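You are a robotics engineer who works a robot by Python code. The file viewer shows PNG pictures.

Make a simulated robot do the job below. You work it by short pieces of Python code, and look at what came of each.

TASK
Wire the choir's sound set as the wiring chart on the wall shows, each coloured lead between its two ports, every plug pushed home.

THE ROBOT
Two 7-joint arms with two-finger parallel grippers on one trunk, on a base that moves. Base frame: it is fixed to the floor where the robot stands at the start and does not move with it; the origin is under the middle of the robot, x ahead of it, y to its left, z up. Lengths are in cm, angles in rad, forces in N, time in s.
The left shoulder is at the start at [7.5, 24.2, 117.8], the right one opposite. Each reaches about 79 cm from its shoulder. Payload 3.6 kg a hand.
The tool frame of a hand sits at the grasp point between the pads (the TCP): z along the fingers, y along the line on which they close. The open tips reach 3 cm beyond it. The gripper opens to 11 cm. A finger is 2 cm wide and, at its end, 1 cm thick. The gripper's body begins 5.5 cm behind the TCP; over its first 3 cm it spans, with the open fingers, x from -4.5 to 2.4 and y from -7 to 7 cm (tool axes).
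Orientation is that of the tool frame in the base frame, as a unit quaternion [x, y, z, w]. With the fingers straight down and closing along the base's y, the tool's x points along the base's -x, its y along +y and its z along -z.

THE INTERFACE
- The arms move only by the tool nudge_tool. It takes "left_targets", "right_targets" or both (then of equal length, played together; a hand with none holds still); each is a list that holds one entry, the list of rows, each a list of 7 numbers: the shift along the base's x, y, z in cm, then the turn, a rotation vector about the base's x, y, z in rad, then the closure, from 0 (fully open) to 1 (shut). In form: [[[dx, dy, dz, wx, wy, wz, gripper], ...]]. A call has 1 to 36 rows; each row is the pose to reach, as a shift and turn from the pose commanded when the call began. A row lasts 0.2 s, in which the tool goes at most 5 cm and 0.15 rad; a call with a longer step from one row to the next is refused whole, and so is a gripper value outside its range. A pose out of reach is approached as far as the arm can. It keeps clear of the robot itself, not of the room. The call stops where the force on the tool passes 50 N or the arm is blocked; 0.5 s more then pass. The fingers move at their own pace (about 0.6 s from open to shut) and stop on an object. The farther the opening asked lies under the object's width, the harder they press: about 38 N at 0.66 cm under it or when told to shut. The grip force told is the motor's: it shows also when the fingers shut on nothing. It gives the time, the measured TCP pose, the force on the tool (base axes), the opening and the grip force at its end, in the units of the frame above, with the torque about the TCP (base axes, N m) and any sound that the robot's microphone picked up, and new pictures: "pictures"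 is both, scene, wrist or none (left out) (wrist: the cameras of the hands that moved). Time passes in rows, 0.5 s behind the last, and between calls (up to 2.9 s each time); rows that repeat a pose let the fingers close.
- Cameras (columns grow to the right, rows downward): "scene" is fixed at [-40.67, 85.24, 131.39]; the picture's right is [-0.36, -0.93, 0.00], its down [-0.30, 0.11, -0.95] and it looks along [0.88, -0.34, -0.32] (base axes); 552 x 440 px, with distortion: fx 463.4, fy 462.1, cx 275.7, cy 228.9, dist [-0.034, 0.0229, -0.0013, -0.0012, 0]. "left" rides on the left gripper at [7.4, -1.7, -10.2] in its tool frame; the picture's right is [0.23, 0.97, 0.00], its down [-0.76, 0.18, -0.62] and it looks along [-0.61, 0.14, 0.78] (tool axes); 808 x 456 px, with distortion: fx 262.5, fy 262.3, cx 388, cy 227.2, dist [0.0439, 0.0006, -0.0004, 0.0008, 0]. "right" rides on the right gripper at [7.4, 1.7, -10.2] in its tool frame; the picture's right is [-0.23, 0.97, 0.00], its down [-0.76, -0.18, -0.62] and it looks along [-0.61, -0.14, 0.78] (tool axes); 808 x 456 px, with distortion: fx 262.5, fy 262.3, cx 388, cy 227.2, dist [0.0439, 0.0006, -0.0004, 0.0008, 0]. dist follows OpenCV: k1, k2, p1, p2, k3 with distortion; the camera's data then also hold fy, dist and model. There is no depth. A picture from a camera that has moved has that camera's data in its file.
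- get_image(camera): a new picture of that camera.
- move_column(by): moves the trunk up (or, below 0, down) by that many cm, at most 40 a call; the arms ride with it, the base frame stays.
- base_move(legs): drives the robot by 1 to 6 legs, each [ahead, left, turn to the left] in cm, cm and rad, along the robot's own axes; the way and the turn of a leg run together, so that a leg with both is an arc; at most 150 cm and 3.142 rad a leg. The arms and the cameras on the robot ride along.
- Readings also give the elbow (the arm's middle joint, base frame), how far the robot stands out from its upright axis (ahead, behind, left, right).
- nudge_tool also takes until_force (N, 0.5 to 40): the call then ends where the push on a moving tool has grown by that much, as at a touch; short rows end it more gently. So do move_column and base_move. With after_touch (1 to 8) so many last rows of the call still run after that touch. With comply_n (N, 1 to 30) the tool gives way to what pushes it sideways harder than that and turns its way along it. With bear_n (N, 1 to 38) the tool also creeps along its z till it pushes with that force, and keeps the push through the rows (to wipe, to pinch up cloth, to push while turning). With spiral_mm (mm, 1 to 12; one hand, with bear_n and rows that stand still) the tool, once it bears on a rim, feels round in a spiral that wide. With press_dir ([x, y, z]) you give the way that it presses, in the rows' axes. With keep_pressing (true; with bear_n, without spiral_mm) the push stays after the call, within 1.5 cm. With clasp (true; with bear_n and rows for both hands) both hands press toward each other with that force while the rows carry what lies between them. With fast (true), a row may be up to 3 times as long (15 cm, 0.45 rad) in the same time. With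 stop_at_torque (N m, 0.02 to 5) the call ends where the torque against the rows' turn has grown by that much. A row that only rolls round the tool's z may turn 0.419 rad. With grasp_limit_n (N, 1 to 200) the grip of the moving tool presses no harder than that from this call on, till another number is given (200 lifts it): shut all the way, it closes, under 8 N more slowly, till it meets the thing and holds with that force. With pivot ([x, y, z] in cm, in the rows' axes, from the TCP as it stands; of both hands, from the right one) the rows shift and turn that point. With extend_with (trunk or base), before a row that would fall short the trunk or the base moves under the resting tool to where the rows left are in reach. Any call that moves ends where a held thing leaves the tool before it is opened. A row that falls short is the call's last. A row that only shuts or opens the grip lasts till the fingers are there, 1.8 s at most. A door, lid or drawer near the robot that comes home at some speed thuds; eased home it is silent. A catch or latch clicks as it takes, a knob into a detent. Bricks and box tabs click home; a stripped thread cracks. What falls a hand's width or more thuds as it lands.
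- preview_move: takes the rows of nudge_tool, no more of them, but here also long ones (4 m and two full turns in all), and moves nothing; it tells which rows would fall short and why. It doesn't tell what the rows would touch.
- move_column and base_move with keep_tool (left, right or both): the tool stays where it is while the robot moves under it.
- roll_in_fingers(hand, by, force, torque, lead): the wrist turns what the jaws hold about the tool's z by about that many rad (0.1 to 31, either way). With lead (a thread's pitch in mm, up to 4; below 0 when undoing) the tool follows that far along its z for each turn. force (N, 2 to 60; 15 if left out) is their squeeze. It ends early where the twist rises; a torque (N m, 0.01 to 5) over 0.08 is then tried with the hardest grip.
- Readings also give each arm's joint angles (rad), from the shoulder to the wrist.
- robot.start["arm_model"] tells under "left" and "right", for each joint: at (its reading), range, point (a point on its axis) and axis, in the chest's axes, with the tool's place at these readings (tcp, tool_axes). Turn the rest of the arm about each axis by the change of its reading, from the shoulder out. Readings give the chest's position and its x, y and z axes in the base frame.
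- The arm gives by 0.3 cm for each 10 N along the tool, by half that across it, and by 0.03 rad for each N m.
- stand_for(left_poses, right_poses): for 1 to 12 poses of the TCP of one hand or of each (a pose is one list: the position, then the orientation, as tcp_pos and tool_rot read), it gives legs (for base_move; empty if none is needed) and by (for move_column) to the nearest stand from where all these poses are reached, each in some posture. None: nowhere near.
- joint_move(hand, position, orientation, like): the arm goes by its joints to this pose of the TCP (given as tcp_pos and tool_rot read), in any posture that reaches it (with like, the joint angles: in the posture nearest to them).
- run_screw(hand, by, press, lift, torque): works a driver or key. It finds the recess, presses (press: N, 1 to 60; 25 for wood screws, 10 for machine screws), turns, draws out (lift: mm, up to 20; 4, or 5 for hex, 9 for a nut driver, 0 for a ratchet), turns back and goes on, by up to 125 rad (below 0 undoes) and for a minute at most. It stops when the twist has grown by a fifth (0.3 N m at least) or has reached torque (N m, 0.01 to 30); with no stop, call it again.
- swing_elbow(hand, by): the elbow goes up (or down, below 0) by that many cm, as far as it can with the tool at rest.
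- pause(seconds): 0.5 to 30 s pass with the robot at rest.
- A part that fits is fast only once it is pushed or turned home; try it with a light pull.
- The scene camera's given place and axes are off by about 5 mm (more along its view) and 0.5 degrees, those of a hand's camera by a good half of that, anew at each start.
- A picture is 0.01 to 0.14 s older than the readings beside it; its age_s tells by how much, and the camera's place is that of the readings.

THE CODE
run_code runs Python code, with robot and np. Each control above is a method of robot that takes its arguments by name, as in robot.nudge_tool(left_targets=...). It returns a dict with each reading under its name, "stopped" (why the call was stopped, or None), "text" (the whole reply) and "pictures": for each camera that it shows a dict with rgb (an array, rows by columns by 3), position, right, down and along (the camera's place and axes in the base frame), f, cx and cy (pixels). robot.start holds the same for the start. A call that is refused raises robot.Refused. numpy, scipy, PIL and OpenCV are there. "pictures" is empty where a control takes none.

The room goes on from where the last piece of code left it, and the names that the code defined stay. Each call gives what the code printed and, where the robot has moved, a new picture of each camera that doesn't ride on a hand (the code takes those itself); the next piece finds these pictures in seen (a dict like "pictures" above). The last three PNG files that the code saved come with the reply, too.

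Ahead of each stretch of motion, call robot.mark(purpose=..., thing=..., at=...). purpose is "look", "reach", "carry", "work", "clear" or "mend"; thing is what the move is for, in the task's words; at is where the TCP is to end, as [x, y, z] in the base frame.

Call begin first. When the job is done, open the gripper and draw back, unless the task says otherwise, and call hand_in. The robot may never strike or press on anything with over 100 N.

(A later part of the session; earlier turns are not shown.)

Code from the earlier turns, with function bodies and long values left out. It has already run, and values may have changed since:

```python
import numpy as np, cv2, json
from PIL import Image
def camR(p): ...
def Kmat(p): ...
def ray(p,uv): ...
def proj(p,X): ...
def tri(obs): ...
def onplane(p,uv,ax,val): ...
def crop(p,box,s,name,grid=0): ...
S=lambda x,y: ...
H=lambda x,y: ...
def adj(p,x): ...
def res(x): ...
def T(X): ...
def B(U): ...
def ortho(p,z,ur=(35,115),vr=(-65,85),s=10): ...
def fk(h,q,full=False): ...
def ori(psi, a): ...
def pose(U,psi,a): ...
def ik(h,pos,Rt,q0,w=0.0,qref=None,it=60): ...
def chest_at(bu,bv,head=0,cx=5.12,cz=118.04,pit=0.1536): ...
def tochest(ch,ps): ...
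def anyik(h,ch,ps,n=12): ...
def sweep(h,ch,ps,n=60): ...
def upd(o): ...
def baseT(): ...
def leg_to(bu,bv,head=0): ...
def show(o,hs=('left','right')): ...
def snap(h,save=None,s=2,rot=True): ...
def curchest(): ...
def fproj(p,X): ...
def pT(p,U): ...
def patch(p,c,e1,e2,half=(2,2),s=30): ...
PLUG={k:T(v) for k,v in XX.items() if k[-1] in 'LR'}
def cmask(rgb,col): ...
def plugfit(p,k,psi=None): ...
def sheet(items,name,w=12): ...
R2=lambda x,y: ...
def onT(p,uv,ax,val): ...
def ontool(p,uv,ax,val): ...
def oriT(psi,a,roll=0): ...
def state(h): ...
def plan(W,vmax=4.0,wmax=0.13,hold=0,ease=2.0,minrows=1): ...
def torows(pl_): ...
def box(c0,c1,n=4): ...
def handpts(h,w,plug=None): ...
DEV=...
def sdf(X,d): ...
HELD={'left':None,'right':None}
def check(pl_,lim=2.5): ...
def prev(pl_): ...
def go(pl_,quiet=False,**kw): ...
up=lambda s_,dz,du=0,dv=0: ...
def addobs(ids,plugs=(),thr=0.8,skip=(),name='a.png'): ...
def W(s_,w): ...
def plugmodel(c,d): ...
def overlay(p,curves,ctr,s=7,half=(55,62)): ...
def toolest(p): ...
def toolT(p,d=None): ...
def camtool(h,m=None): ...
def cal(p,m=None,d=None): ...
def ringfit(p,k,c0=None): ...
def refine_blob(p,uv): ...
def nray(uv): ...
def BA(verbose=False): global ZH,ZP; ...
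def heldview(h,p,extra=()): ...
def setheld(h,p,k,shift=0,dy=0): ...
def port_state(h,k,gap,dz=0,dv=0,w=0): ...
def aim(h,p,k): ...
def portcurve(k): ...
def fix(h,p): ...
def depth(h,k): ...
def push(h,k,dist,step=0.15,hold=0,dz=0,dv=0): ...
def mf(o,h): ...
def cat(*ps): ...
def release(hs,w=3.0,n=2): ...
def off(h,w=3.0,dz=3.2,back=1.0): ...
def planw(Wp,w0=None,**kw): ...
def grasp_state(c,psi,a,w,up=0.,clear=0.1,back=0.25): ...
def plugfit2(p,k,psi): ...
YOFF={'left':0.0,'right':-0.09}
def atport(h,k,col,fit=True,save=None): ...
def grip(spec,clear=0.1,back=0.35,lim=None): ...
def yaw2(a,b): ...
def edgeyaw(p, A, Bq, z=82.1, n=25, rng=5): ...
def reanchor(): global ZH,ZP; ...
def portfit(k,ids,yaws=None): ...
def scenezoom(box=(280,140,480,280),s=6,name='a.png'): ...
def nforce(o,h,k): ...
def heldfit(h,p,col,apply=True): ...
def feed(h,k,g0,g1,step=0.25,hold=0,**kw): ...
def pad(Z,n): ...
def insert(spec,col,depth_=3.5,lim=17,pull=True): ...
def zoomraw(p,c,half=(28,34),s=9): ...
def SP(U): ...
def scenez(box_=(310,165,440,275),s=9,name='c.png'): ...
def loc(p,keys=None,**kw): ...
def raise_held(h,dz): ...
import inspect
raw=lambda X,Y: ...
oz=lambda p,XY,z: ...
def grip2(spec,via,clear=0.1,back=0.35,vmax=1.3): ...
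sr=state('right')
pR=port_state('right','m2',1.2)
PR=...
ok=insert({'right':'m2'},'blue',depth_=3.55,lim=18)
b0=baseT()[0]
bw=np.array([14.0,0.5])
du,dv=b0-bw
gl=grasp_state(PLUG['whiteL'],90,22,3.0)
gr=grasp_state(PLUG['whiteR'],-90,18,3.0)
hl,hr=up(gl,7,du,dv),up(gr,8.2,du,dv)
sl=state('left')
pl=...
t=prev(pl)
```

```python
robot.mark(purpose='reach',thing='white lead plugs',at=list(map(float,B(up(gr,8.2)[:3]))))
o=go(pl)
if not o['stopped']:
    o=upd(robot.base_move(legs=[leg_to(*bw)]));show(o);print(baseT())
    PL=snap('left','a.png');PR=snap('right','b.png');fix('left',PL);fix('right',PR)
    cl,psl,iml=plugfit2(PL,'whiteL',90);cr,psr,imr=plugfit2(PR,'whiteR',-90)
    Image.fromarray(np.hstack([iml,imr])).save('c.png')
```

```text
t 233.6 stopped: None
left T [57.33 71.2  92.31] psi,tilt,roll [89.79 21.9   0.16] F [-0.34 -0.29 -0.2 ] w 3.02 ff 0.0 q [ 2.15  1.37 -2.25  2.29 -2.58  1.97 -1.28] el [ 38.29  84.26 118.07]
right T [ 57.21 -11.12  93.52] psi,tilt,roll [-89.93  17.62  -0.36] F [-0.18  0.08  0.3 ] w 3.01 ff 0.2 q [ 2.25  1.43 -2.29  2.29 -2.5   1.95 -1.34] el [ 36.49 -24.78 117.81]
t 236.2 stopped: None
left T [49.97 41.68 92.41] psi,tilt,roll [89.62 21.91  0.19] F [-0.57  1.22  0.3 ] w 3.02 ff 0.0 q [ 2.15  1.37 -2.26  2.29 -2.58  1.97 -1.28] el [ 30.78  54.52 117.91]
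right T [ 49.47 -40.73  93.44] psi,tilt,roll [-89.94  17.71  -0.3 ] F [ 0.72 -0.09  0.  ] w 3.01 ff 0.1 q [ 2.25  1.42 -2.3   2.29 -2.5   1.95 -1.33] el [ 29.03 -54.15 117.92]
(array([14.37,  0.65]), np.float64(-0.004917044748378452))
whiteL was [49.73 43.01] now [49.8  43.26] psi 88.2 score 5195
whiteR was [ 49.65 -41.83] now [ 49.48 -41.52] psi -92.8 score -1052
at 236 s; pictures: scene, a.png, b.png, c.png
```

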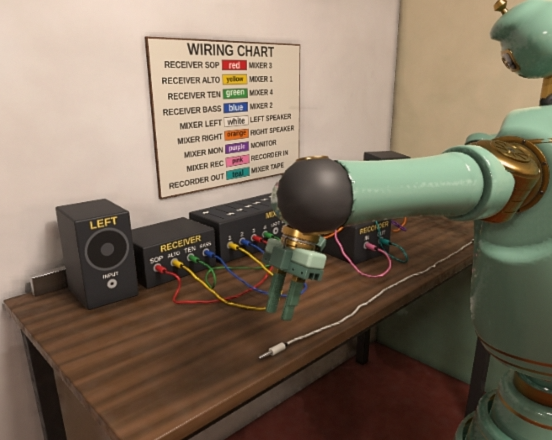

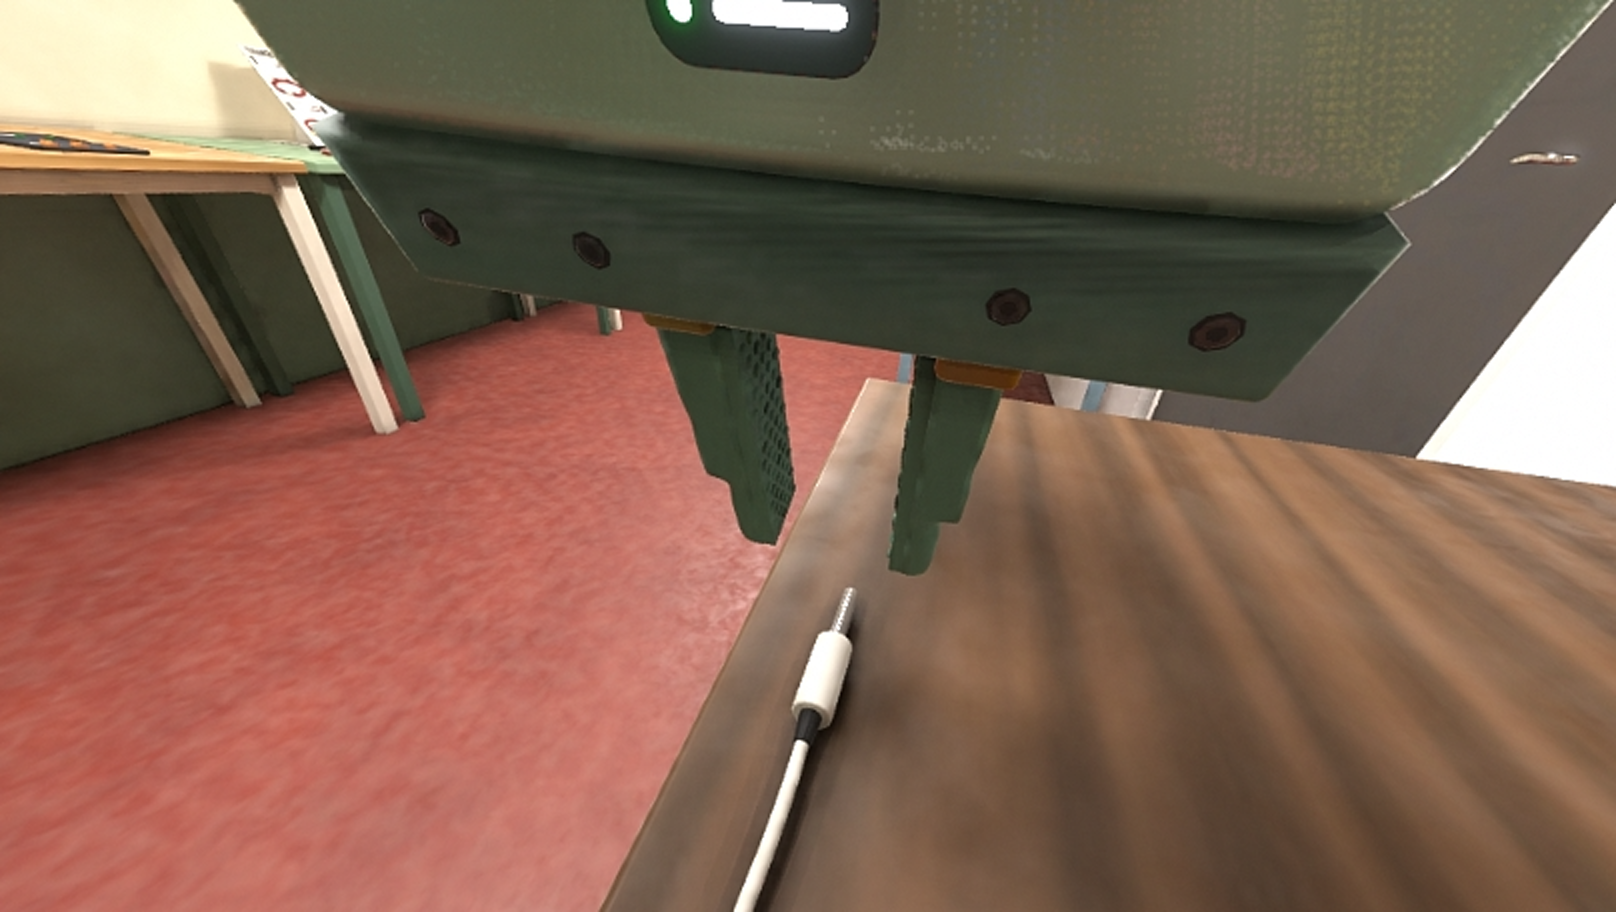

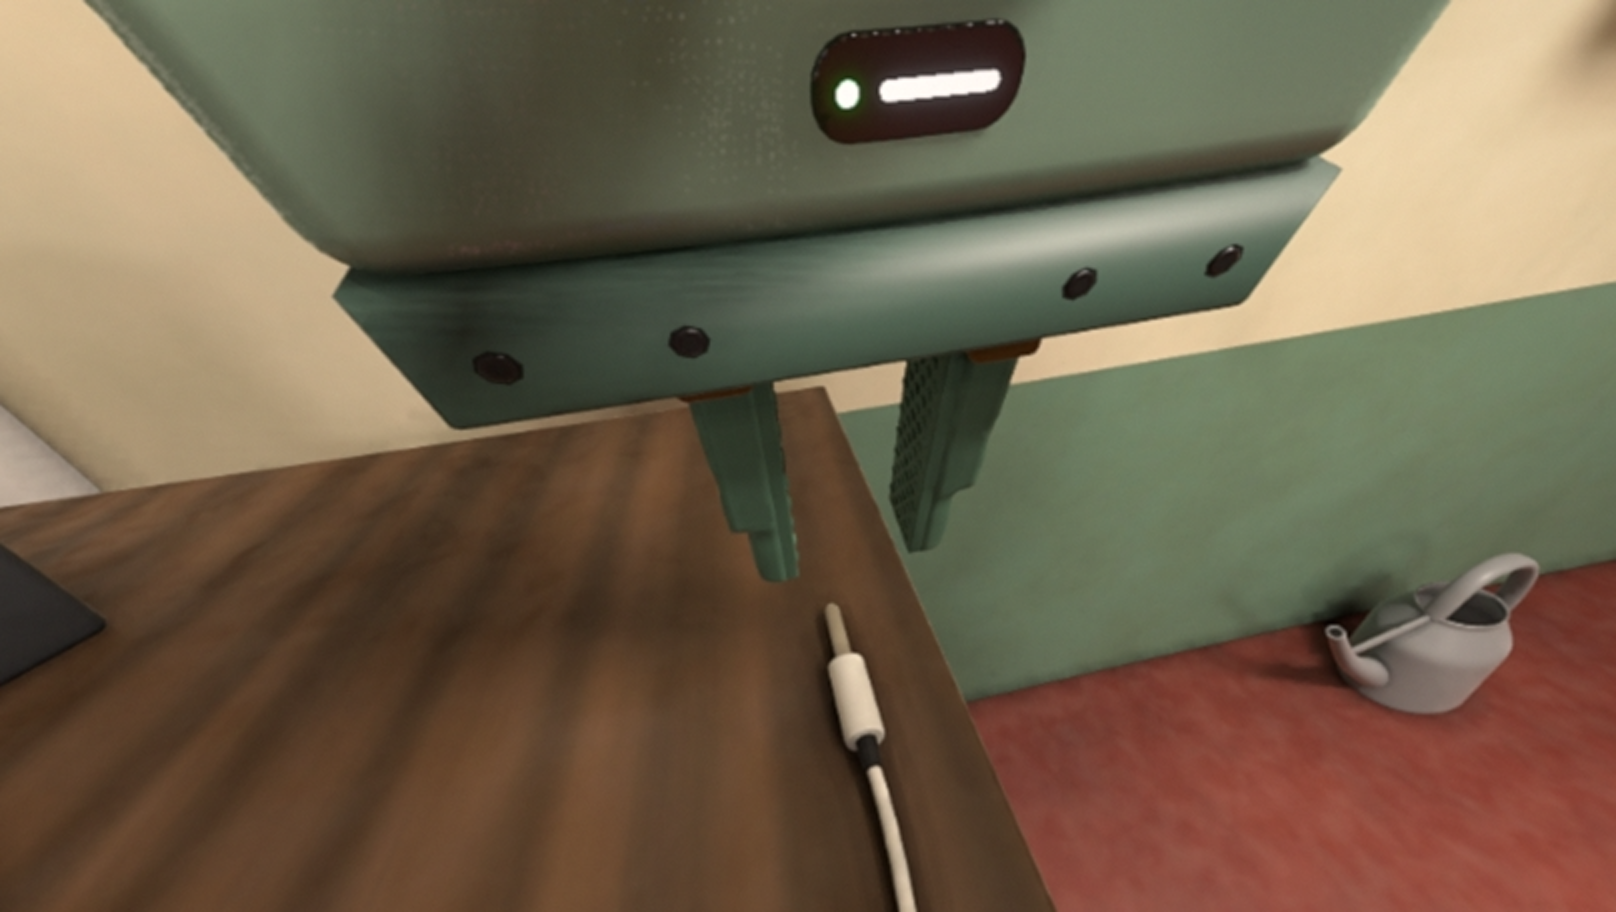

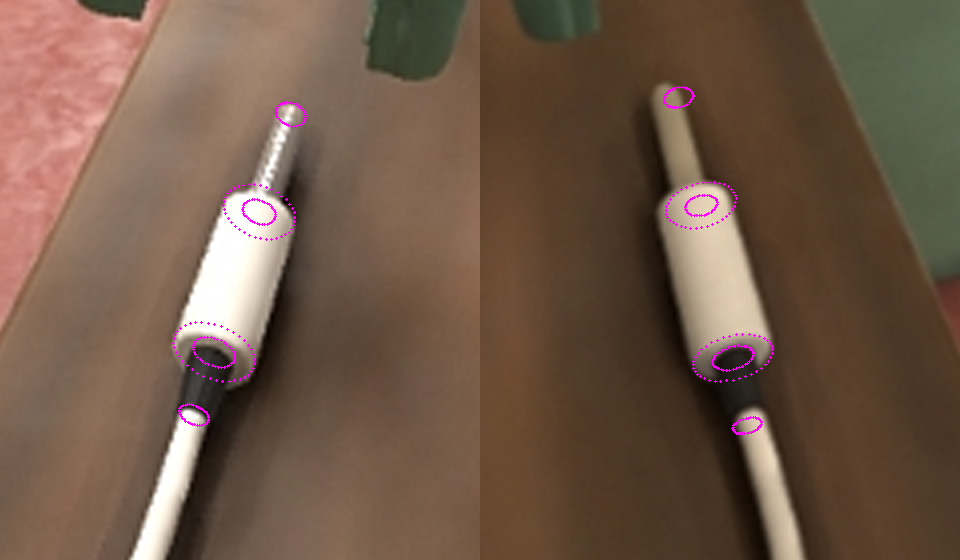

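```python
for p,XY in [(PL,[(825,670),(810,700),(840,650),(870,700),(780,680)]),(PR,[(855,695),(840,690),(875,715),(838,630),(820,700),(900,700)])]:
    hsv=cv2.cvtColor(p['rgb'],cv2.COLOR_RGB2HSV)
    print([hsv[int(raw(*z)[1]),int(raw(*z)[0])].tolist() for z in XY])
src=inspect.getsource(plugfit2).replace("m=(hsv[...,1]<55)&(hsv[...,2]>110)","m=((hsv[...,1]<60)&(hsv[...,2]>135)) if p['h']=='left' else ((hsv[...,1]<92)&(hsv[...,2]>100))").replace("cv2.fillConvexPoly(a,hl(np.vstack(cs[:2])),255,cv2.LINE_AA,4);","cv2.fillConvexPoly(a,hl(np.vstack(cs[:2])),255,cv2.LINE_AA,4);cv2.fillConvexPoly(a,hl(np.vstack(cs[4:6])),255,cv2.LINE_AA,4);").replace('def plugfit2','def plugfitw')
exec(src)
cl,psl,iml=plugfitw(PL,'whiteL',90);cr,psr,imr=plugfitw(PR,'whiteR',-90)
Image.fromarray(cv2.resize(np.hstack([iml,imr]),None,fx=1.5,fy=1.5)).save('c.png')
```

```text
[[28, 15, 255], [30, 8, 255], [17, 33, 223], [13, 90, 91], [12, 91, 137]]
[[16, 56, 219], [17, 65, 173], [17, 53, 211], [18, 82, 159], [13, 125, 57], [14, 127, 88]]
whiteL was [49.73 43.01] now [49.79 43.22] psi 88.5 score 5494
whiteR was [ 49.65 -41.83] now [ 49.53 -41.55] psi -89.8 score 7148
at 236 s; pictures: c.png
```

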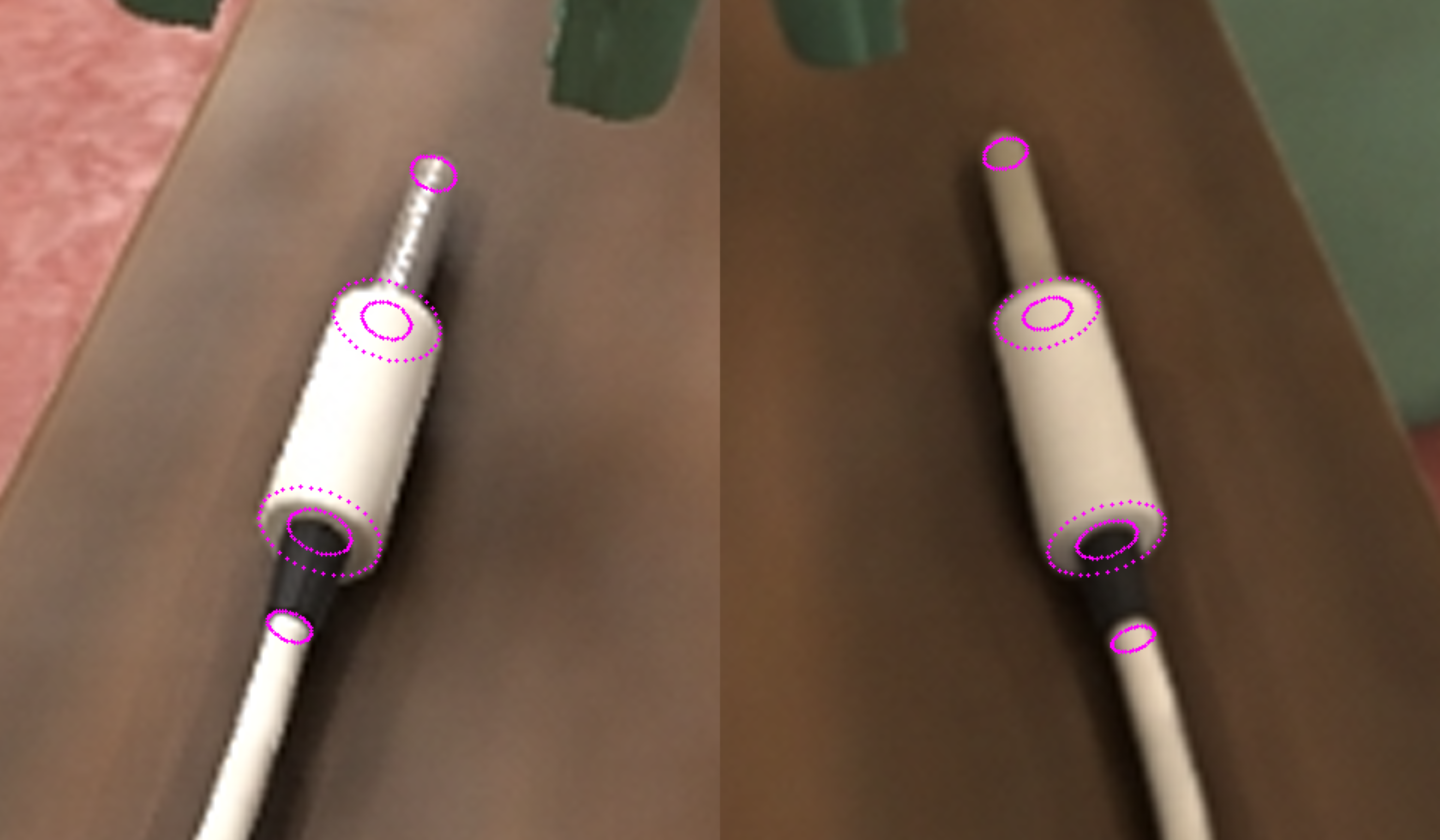

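```python
cl[1]-=0.1
robot.mark(purpose='reach',thing='white lead plugs',at=list(map(float,B(grasp_state(cr,psr,18,3)[:3]))))
G,pa=grip2({'left':('whiteL',cl,88.8,22,3.0),'right':('whiteR',cr,psr,18,3.0)},{'left':[(2.0,)],'right':[(2.0,)]},vmax=1.7,clear=0.08)
t=prev(pa)
if 'every row' in t:
    o=go(pa);out={}
    for h,k in [('left','whiteL'),('right','whiteR')]:
        p=snap(h);fix(h,p);setheld(h,p,k,dy=YOFF[h]);heldfit(h,p,k[:-1],False);out[h]=p
    Image.fromarray(np.hstack([heldview(h,p) for h,p in out.items()])).save('a.png')
```

```text
rows 11 {('left', 'fing', 'table'): (0.1, 10), ('right', 'fing', 'table'): (0.1, 10), 'hands': (53.5, 10)}
every row is in reach
t 239.5 stopped: None
left T [49.73 41.63 85.11] psi,tilt,roll [88.91 22.26  0.  ] F [-0.85 -0.72  1.  ] w 1.22 ff 37.9 q [ 1.92  1.3  -2.28  2.23 -2.63  1.74 -1.08] el [ 33.34  54.24 116.13]
right T [ 49.58 -40.45  85.21] psi,tilt,roll [-89.81  17.99  -0.13] F [-0.01  0.22  1.  ] w 1.25 ff 37.6 q [ 1.95  1.33 -2.29  2.21 -2.55  1.67 -1.09] el [ 31.91 -53.53 116.22]
left (array([-0.49,  0.  ,  2.89]), array([-0.93,  0.  ,  0.38]))
left in-hand shift perp 0.30 lat -0.04 score 4116
right (array([-0.28, -0.09,  2.8 ]), array([-0.95,  0.  ,  0.31]))
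right in-hand shift perp 0.13 lat 0.05 score -3889
at 240 s; pictures: scene, a.png
```

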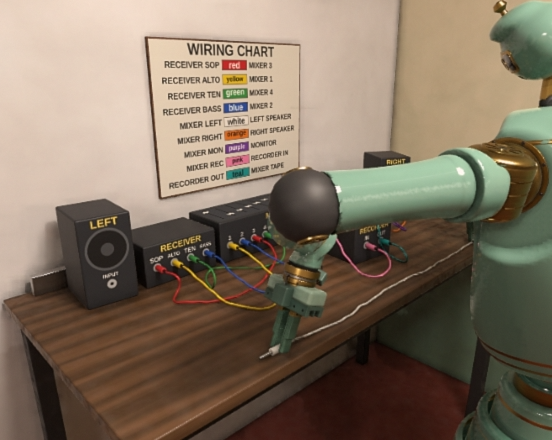

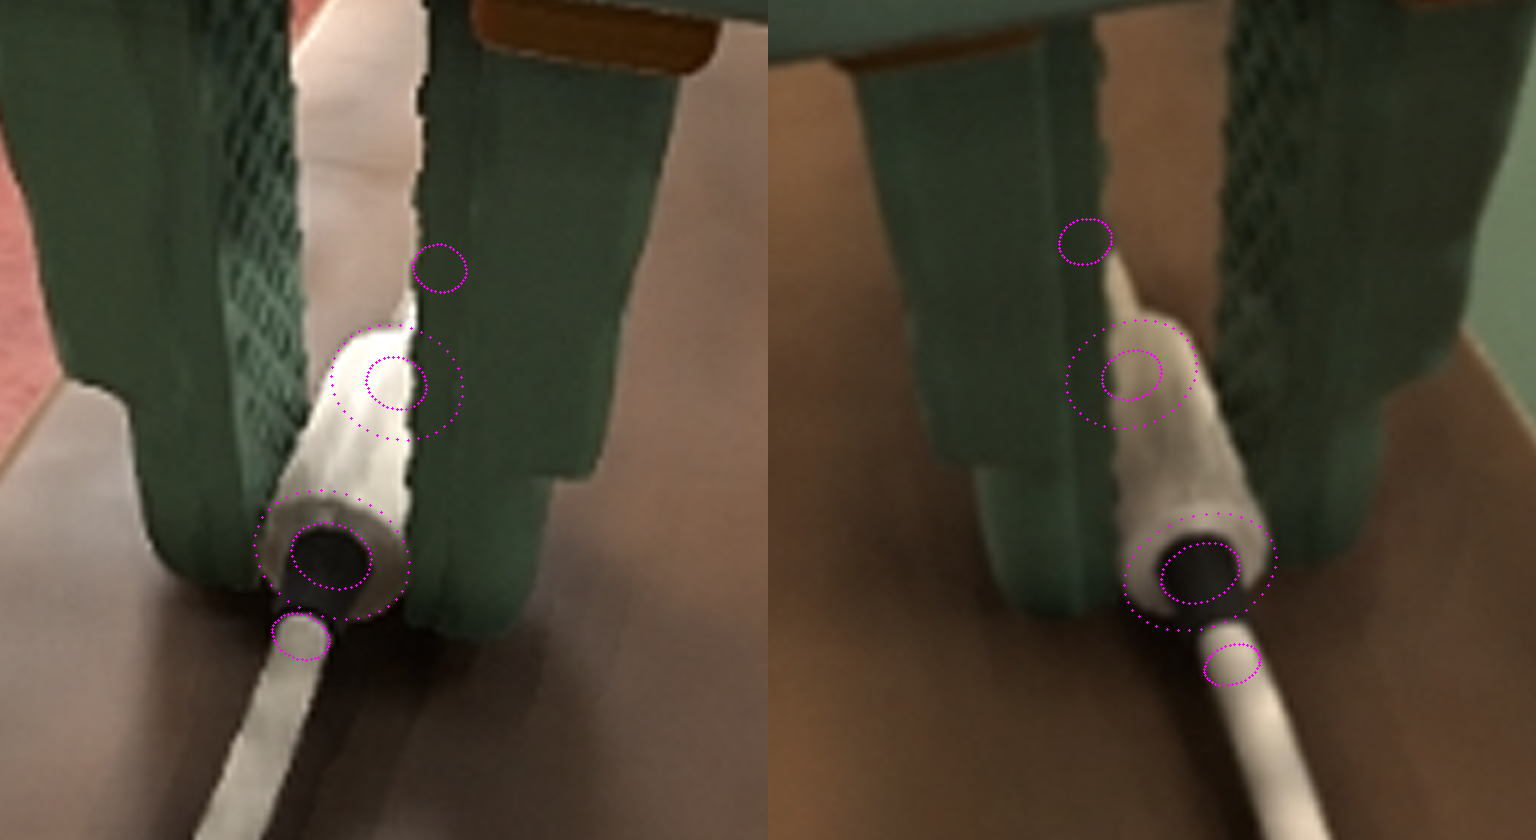

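```python
sl,sr=state('left'),state('right');b0=baseT()[0];b1=np.array([21.9,30.2]);du,dv=b1-b0;print(du,dv)
W1={'left':[up(sl,6,0,-0.8),[50.5,39.6,98,86,22,0,0],[53.5,38.6,104,76,22,0,0]],'right':[up(sr,6,0,0.8),[50.5,-38.5,98,-87,18,0,0],[53.5,-37.5,104,-77,18,0,0]]}
p1=plan(W1,vmax=3.5)
prev(p1)
pL=port_state('left','spkL',1.5);pR=port_state('right','mleft',1.5);print(pL,pR)
W2={'left':[[68,64,103,50,22,0,0],[76,59.5,98,18,22,0,0],up(pL,2.2,-1.5,0.2),pL],'right':[[67,-1.5,105,-50,18,0,0],[75,4.5,101,-18,18,0,0],up(pR,3.2,-1.5,0.2),pR]}
Wall={h:W1[h]+[up(np.array(w_,float),0,-du,-dv) for w_ in W2[h]] for h in W1}
pall=plan(Wall,vmax=3.8);o=robot.preview_move(**torows(pall));print(o['text'])
```

```text
7.527850626041614 29.517781286809267
rows 8 {('left', 'fing', 'table'): (0.8, 0), ('left', 'plug', 'table'): (1.5, 0), ('right', 'fing', 'table'): (0.9, 0), ('right', 'plug', 'table'): (1.5, 0), 'hands': (46.6, 7)}
every row is in reach
[82.35 56.72 89.45 -4.7  22.24  0.    0.  ] [83.5   4.42 89.54 -0.26 17.98  0.    0.  ]
every row is in reach
at 240 s; pictures: scene
```

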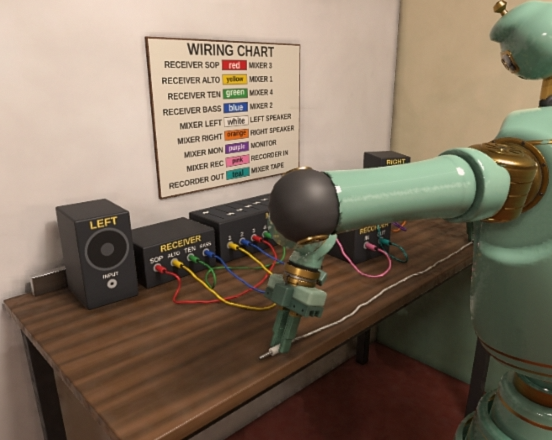

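```python
robot.mark(purpose='carry',thing='white lead to LEFT SPEAKER and MIXER LEFT',at=list(map(float,B(pR[:3]))))
o=go(p1)
if not o['stopped']:
    snap('scene','c.png')
    o=upd(robot.base_move(legs=[leg_to(*b1)]));show(o);print(baseT())
    PL=snap('left','a.png');PR=snap('right','b.png')
```

```text
t 241.5 stopped: None
left T [ 53.62  38.46 104.05] psi,tilt,roll [76.21 21.8  -0.38] F [-0.75 -0.23 -0.2 ] w 1.22 ff 37.8 q [ 2.38  1.26 -2.08  2.27 -2.45  2.23 -1.68] el [ 32.69  53.6  122.29]
right T [ 53.68 -37.39 104.16] psi,tilt,roll [-77.1   17.8    0.04] F [-0.22 -0.01  0.1 ] w 1.25 ff 38.7 q [ 2.37  1.27 -2.06  2.23 -2.37  2.19 -1.68] el [ 32.49 -52.57 121.95]
t 243.9 stopped: None
left T [ 60.83  68.26 104.02] psi,tilt,roll [76.39 21.76  0.01] F [ 0.28 -0.12  0.4 ] w 1.22 ff 37.9 q [ 2.38  1.26 -2.08  2.26 -2.44  2.23 -1.68] el [ 39.95  83.13 121.91]
right T [ 61.28  -7.66 104.13] psi,tilt,roll [-76.66  17.7   -0.08] F [0.75 0.23 0.  ] w 1.25 ff 38.0 q [ 2.37  1.28 -2.06  2.23 -2.37  2.19 -1.67] el [ 40.03 -23.24 121.73]
(array([21.59, 29.97]), np.float64(0.004082955251621556))
at 244 s; pictures: scene, c.png, a.png, b.png
```

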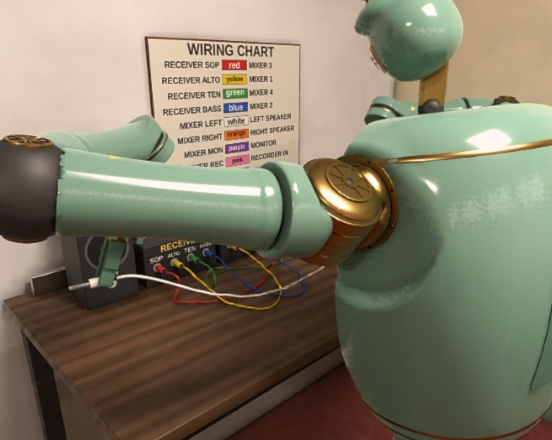

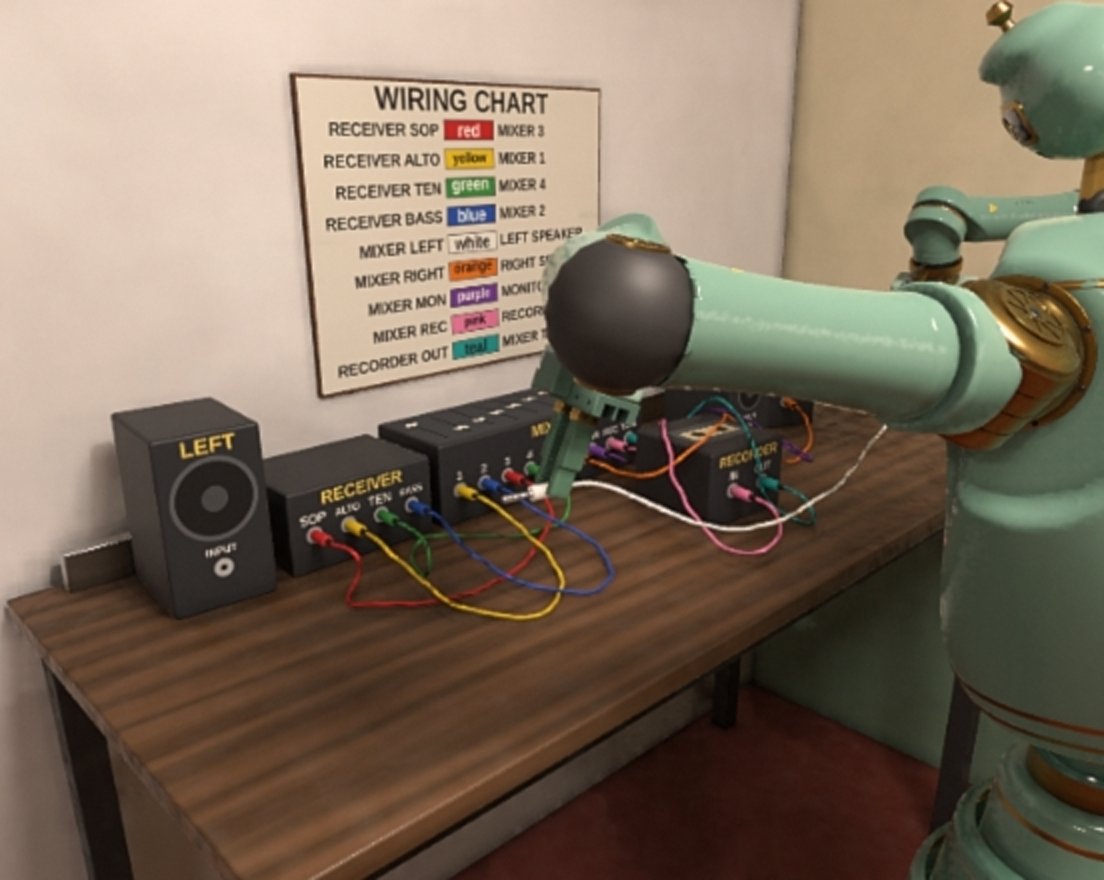

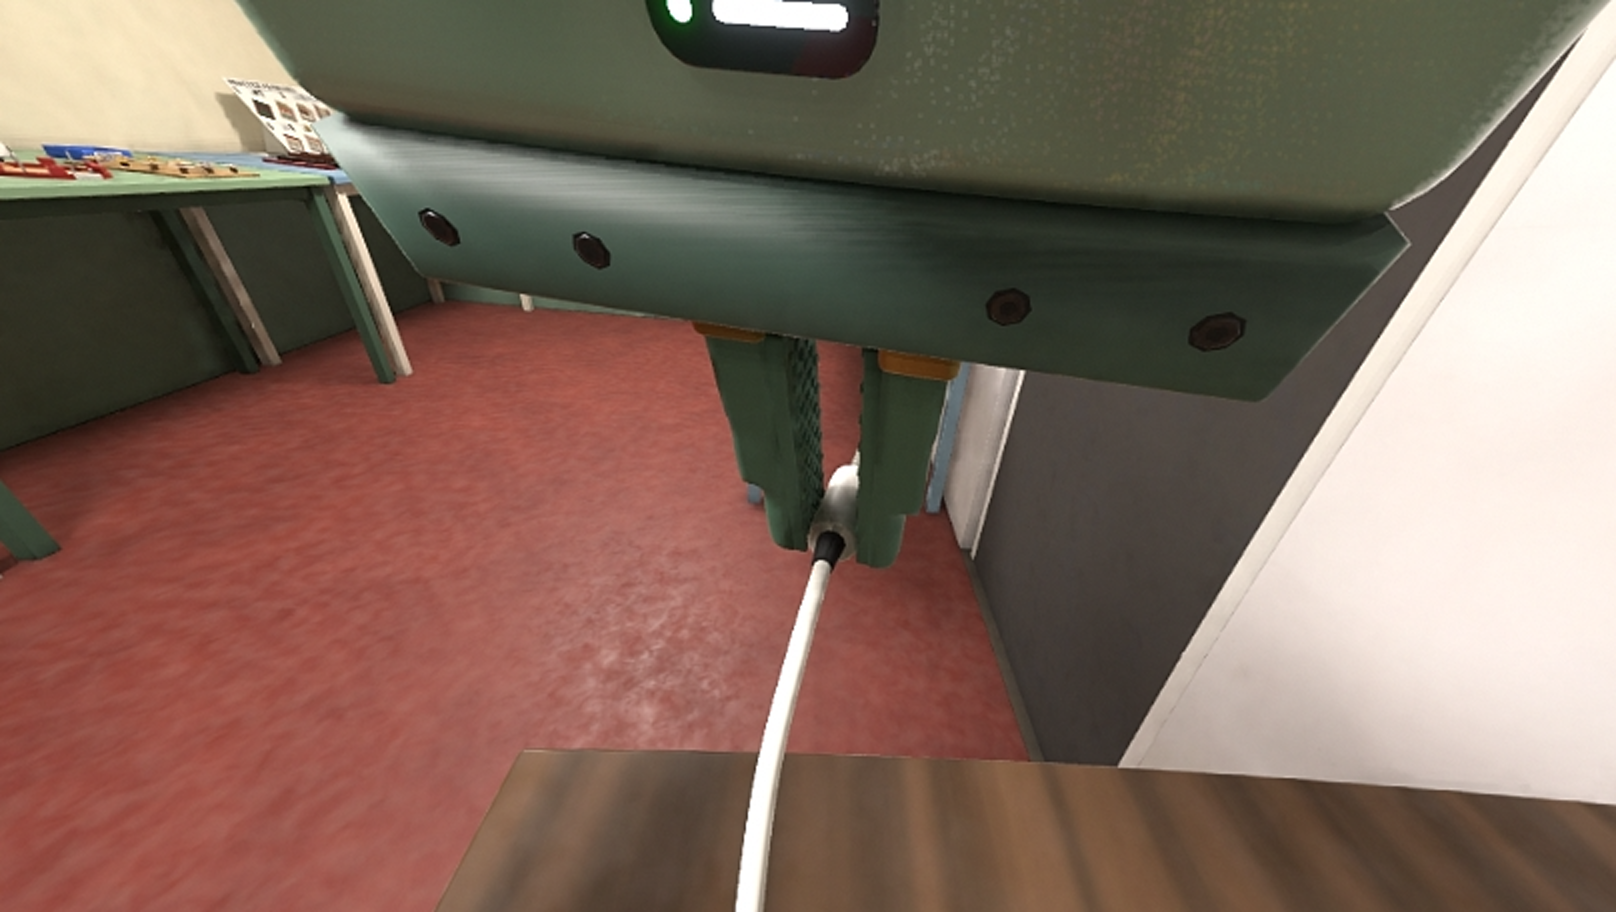

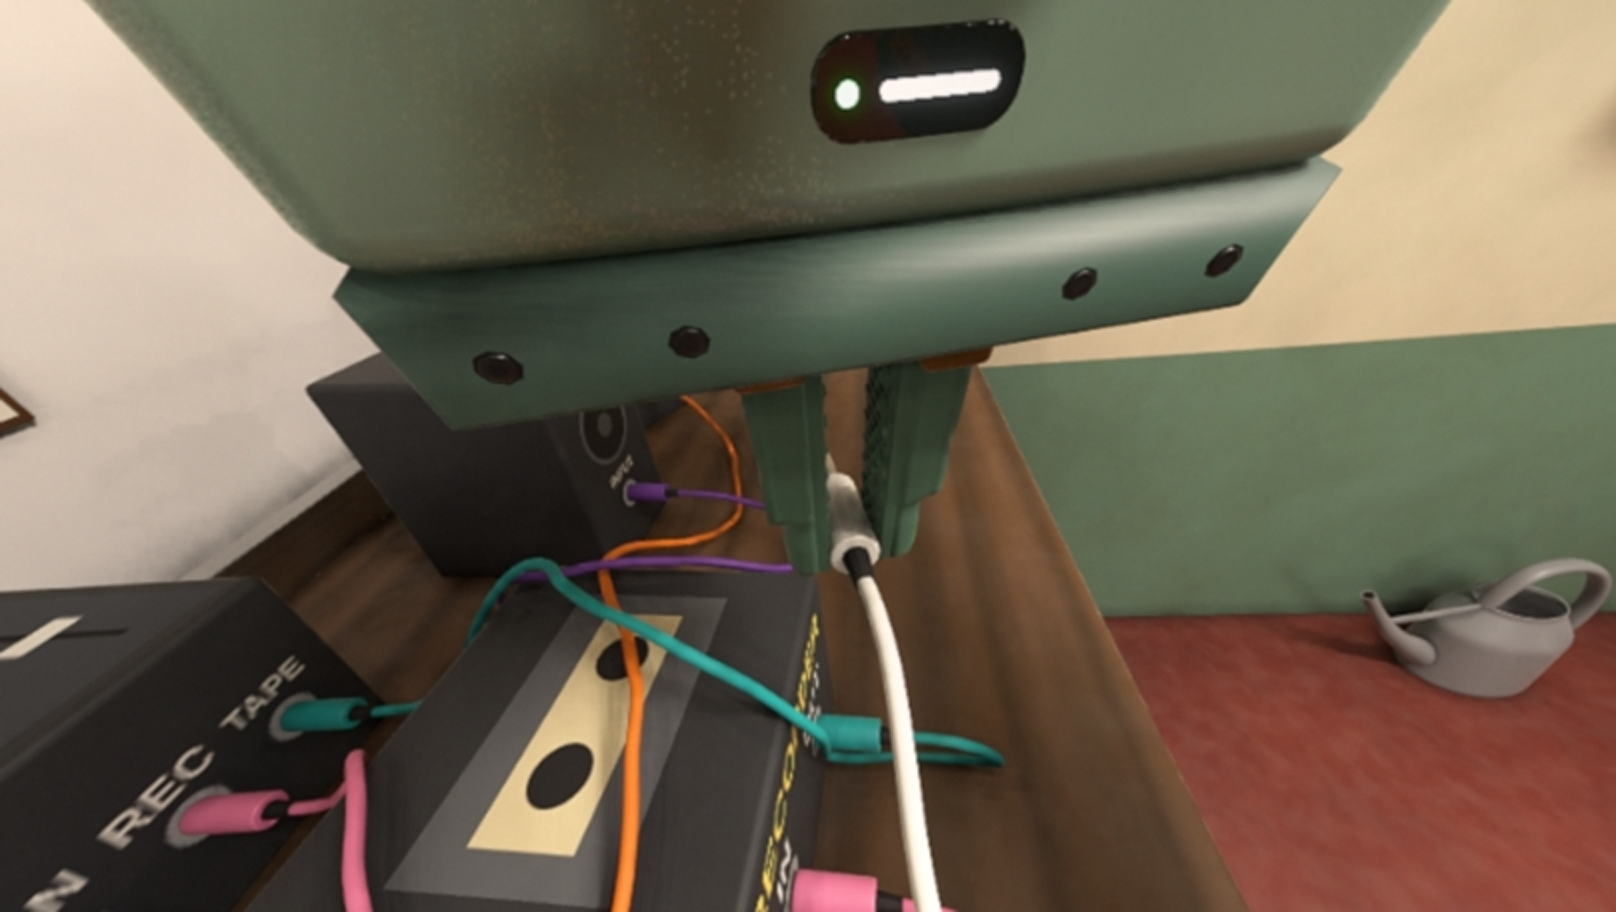

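```python
pL=port_state('left','spkL',1.3);pR=port_state('right','mleft',1.3)
pl=plan({'left':[[66.5,64.5,103,50,22,0,0],[74.5,60,99,20,22,0,0],up(pL,4,-2,0.4)+[0,0,0,2,0,0,0],pL],'right':[[65.5,1,105,-50,18,0,0],[74,7,102,-20,18,0,0],up(pR,5.5,-2,1.0)+[0,0,0,-2,0,0,0],pR]},vmax=3.4,ease=2.5,hold=1)
t=prev(pl)
if 'every row' in t:
    o=go(pl)
    PL=snap('left','a.png');PR=snap('right','b.png')
    for h,p,k in [('left',PL,'spkL'),('right',PR,'mleft')]: aim(h,p,k)
    Image.fromarray(np.hstack([heldview('left',PL,portcurve('spkL')),heldview('right',PR,portcurve('mleft'))])).save('c.png')
```

```text
rows 17 {('left', 'plug', 'spkL'): (1.3, 16), ('right', 'body', 'rec'): (1.2, 15), ('right', 'plug', 'mix'): (0.9, 15), 'hands': (34.3, 7)}
every row is in reach
t 248.6 stopped: None
left T [82.43 56.62 89.37] psi,tilt,roll [-4.65 22.21  0.15] F [ 0.14 -0.17  0.3 ] w 1.22 ff 38.1 q [ 1.79  0.78 -1.93  1.56 -2.14  1.13 -2.62] el [ 53.64  74.5  115.94]
right T [83.65  4.45 89.23] psi,tilt,roll [-0.3  17.75  0.19] F [-0.37  0.16 -0.2 ] w 1.25 ff 37.7 q [ 1.77  0.7  -1.9   1.45 -2.08  1.23 -2.64] el [ 55.62 -12.04 116.04]
left spkL gap 1.40  left 0.06  up 0.08 yaw 0.06 pitch -0.06
right mleft gap 1.36  left 0.01  up 0.26 yaw 0.01 pitch -0.24
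at 249 s; pictures: scene, a.png, b.png, c.png
```

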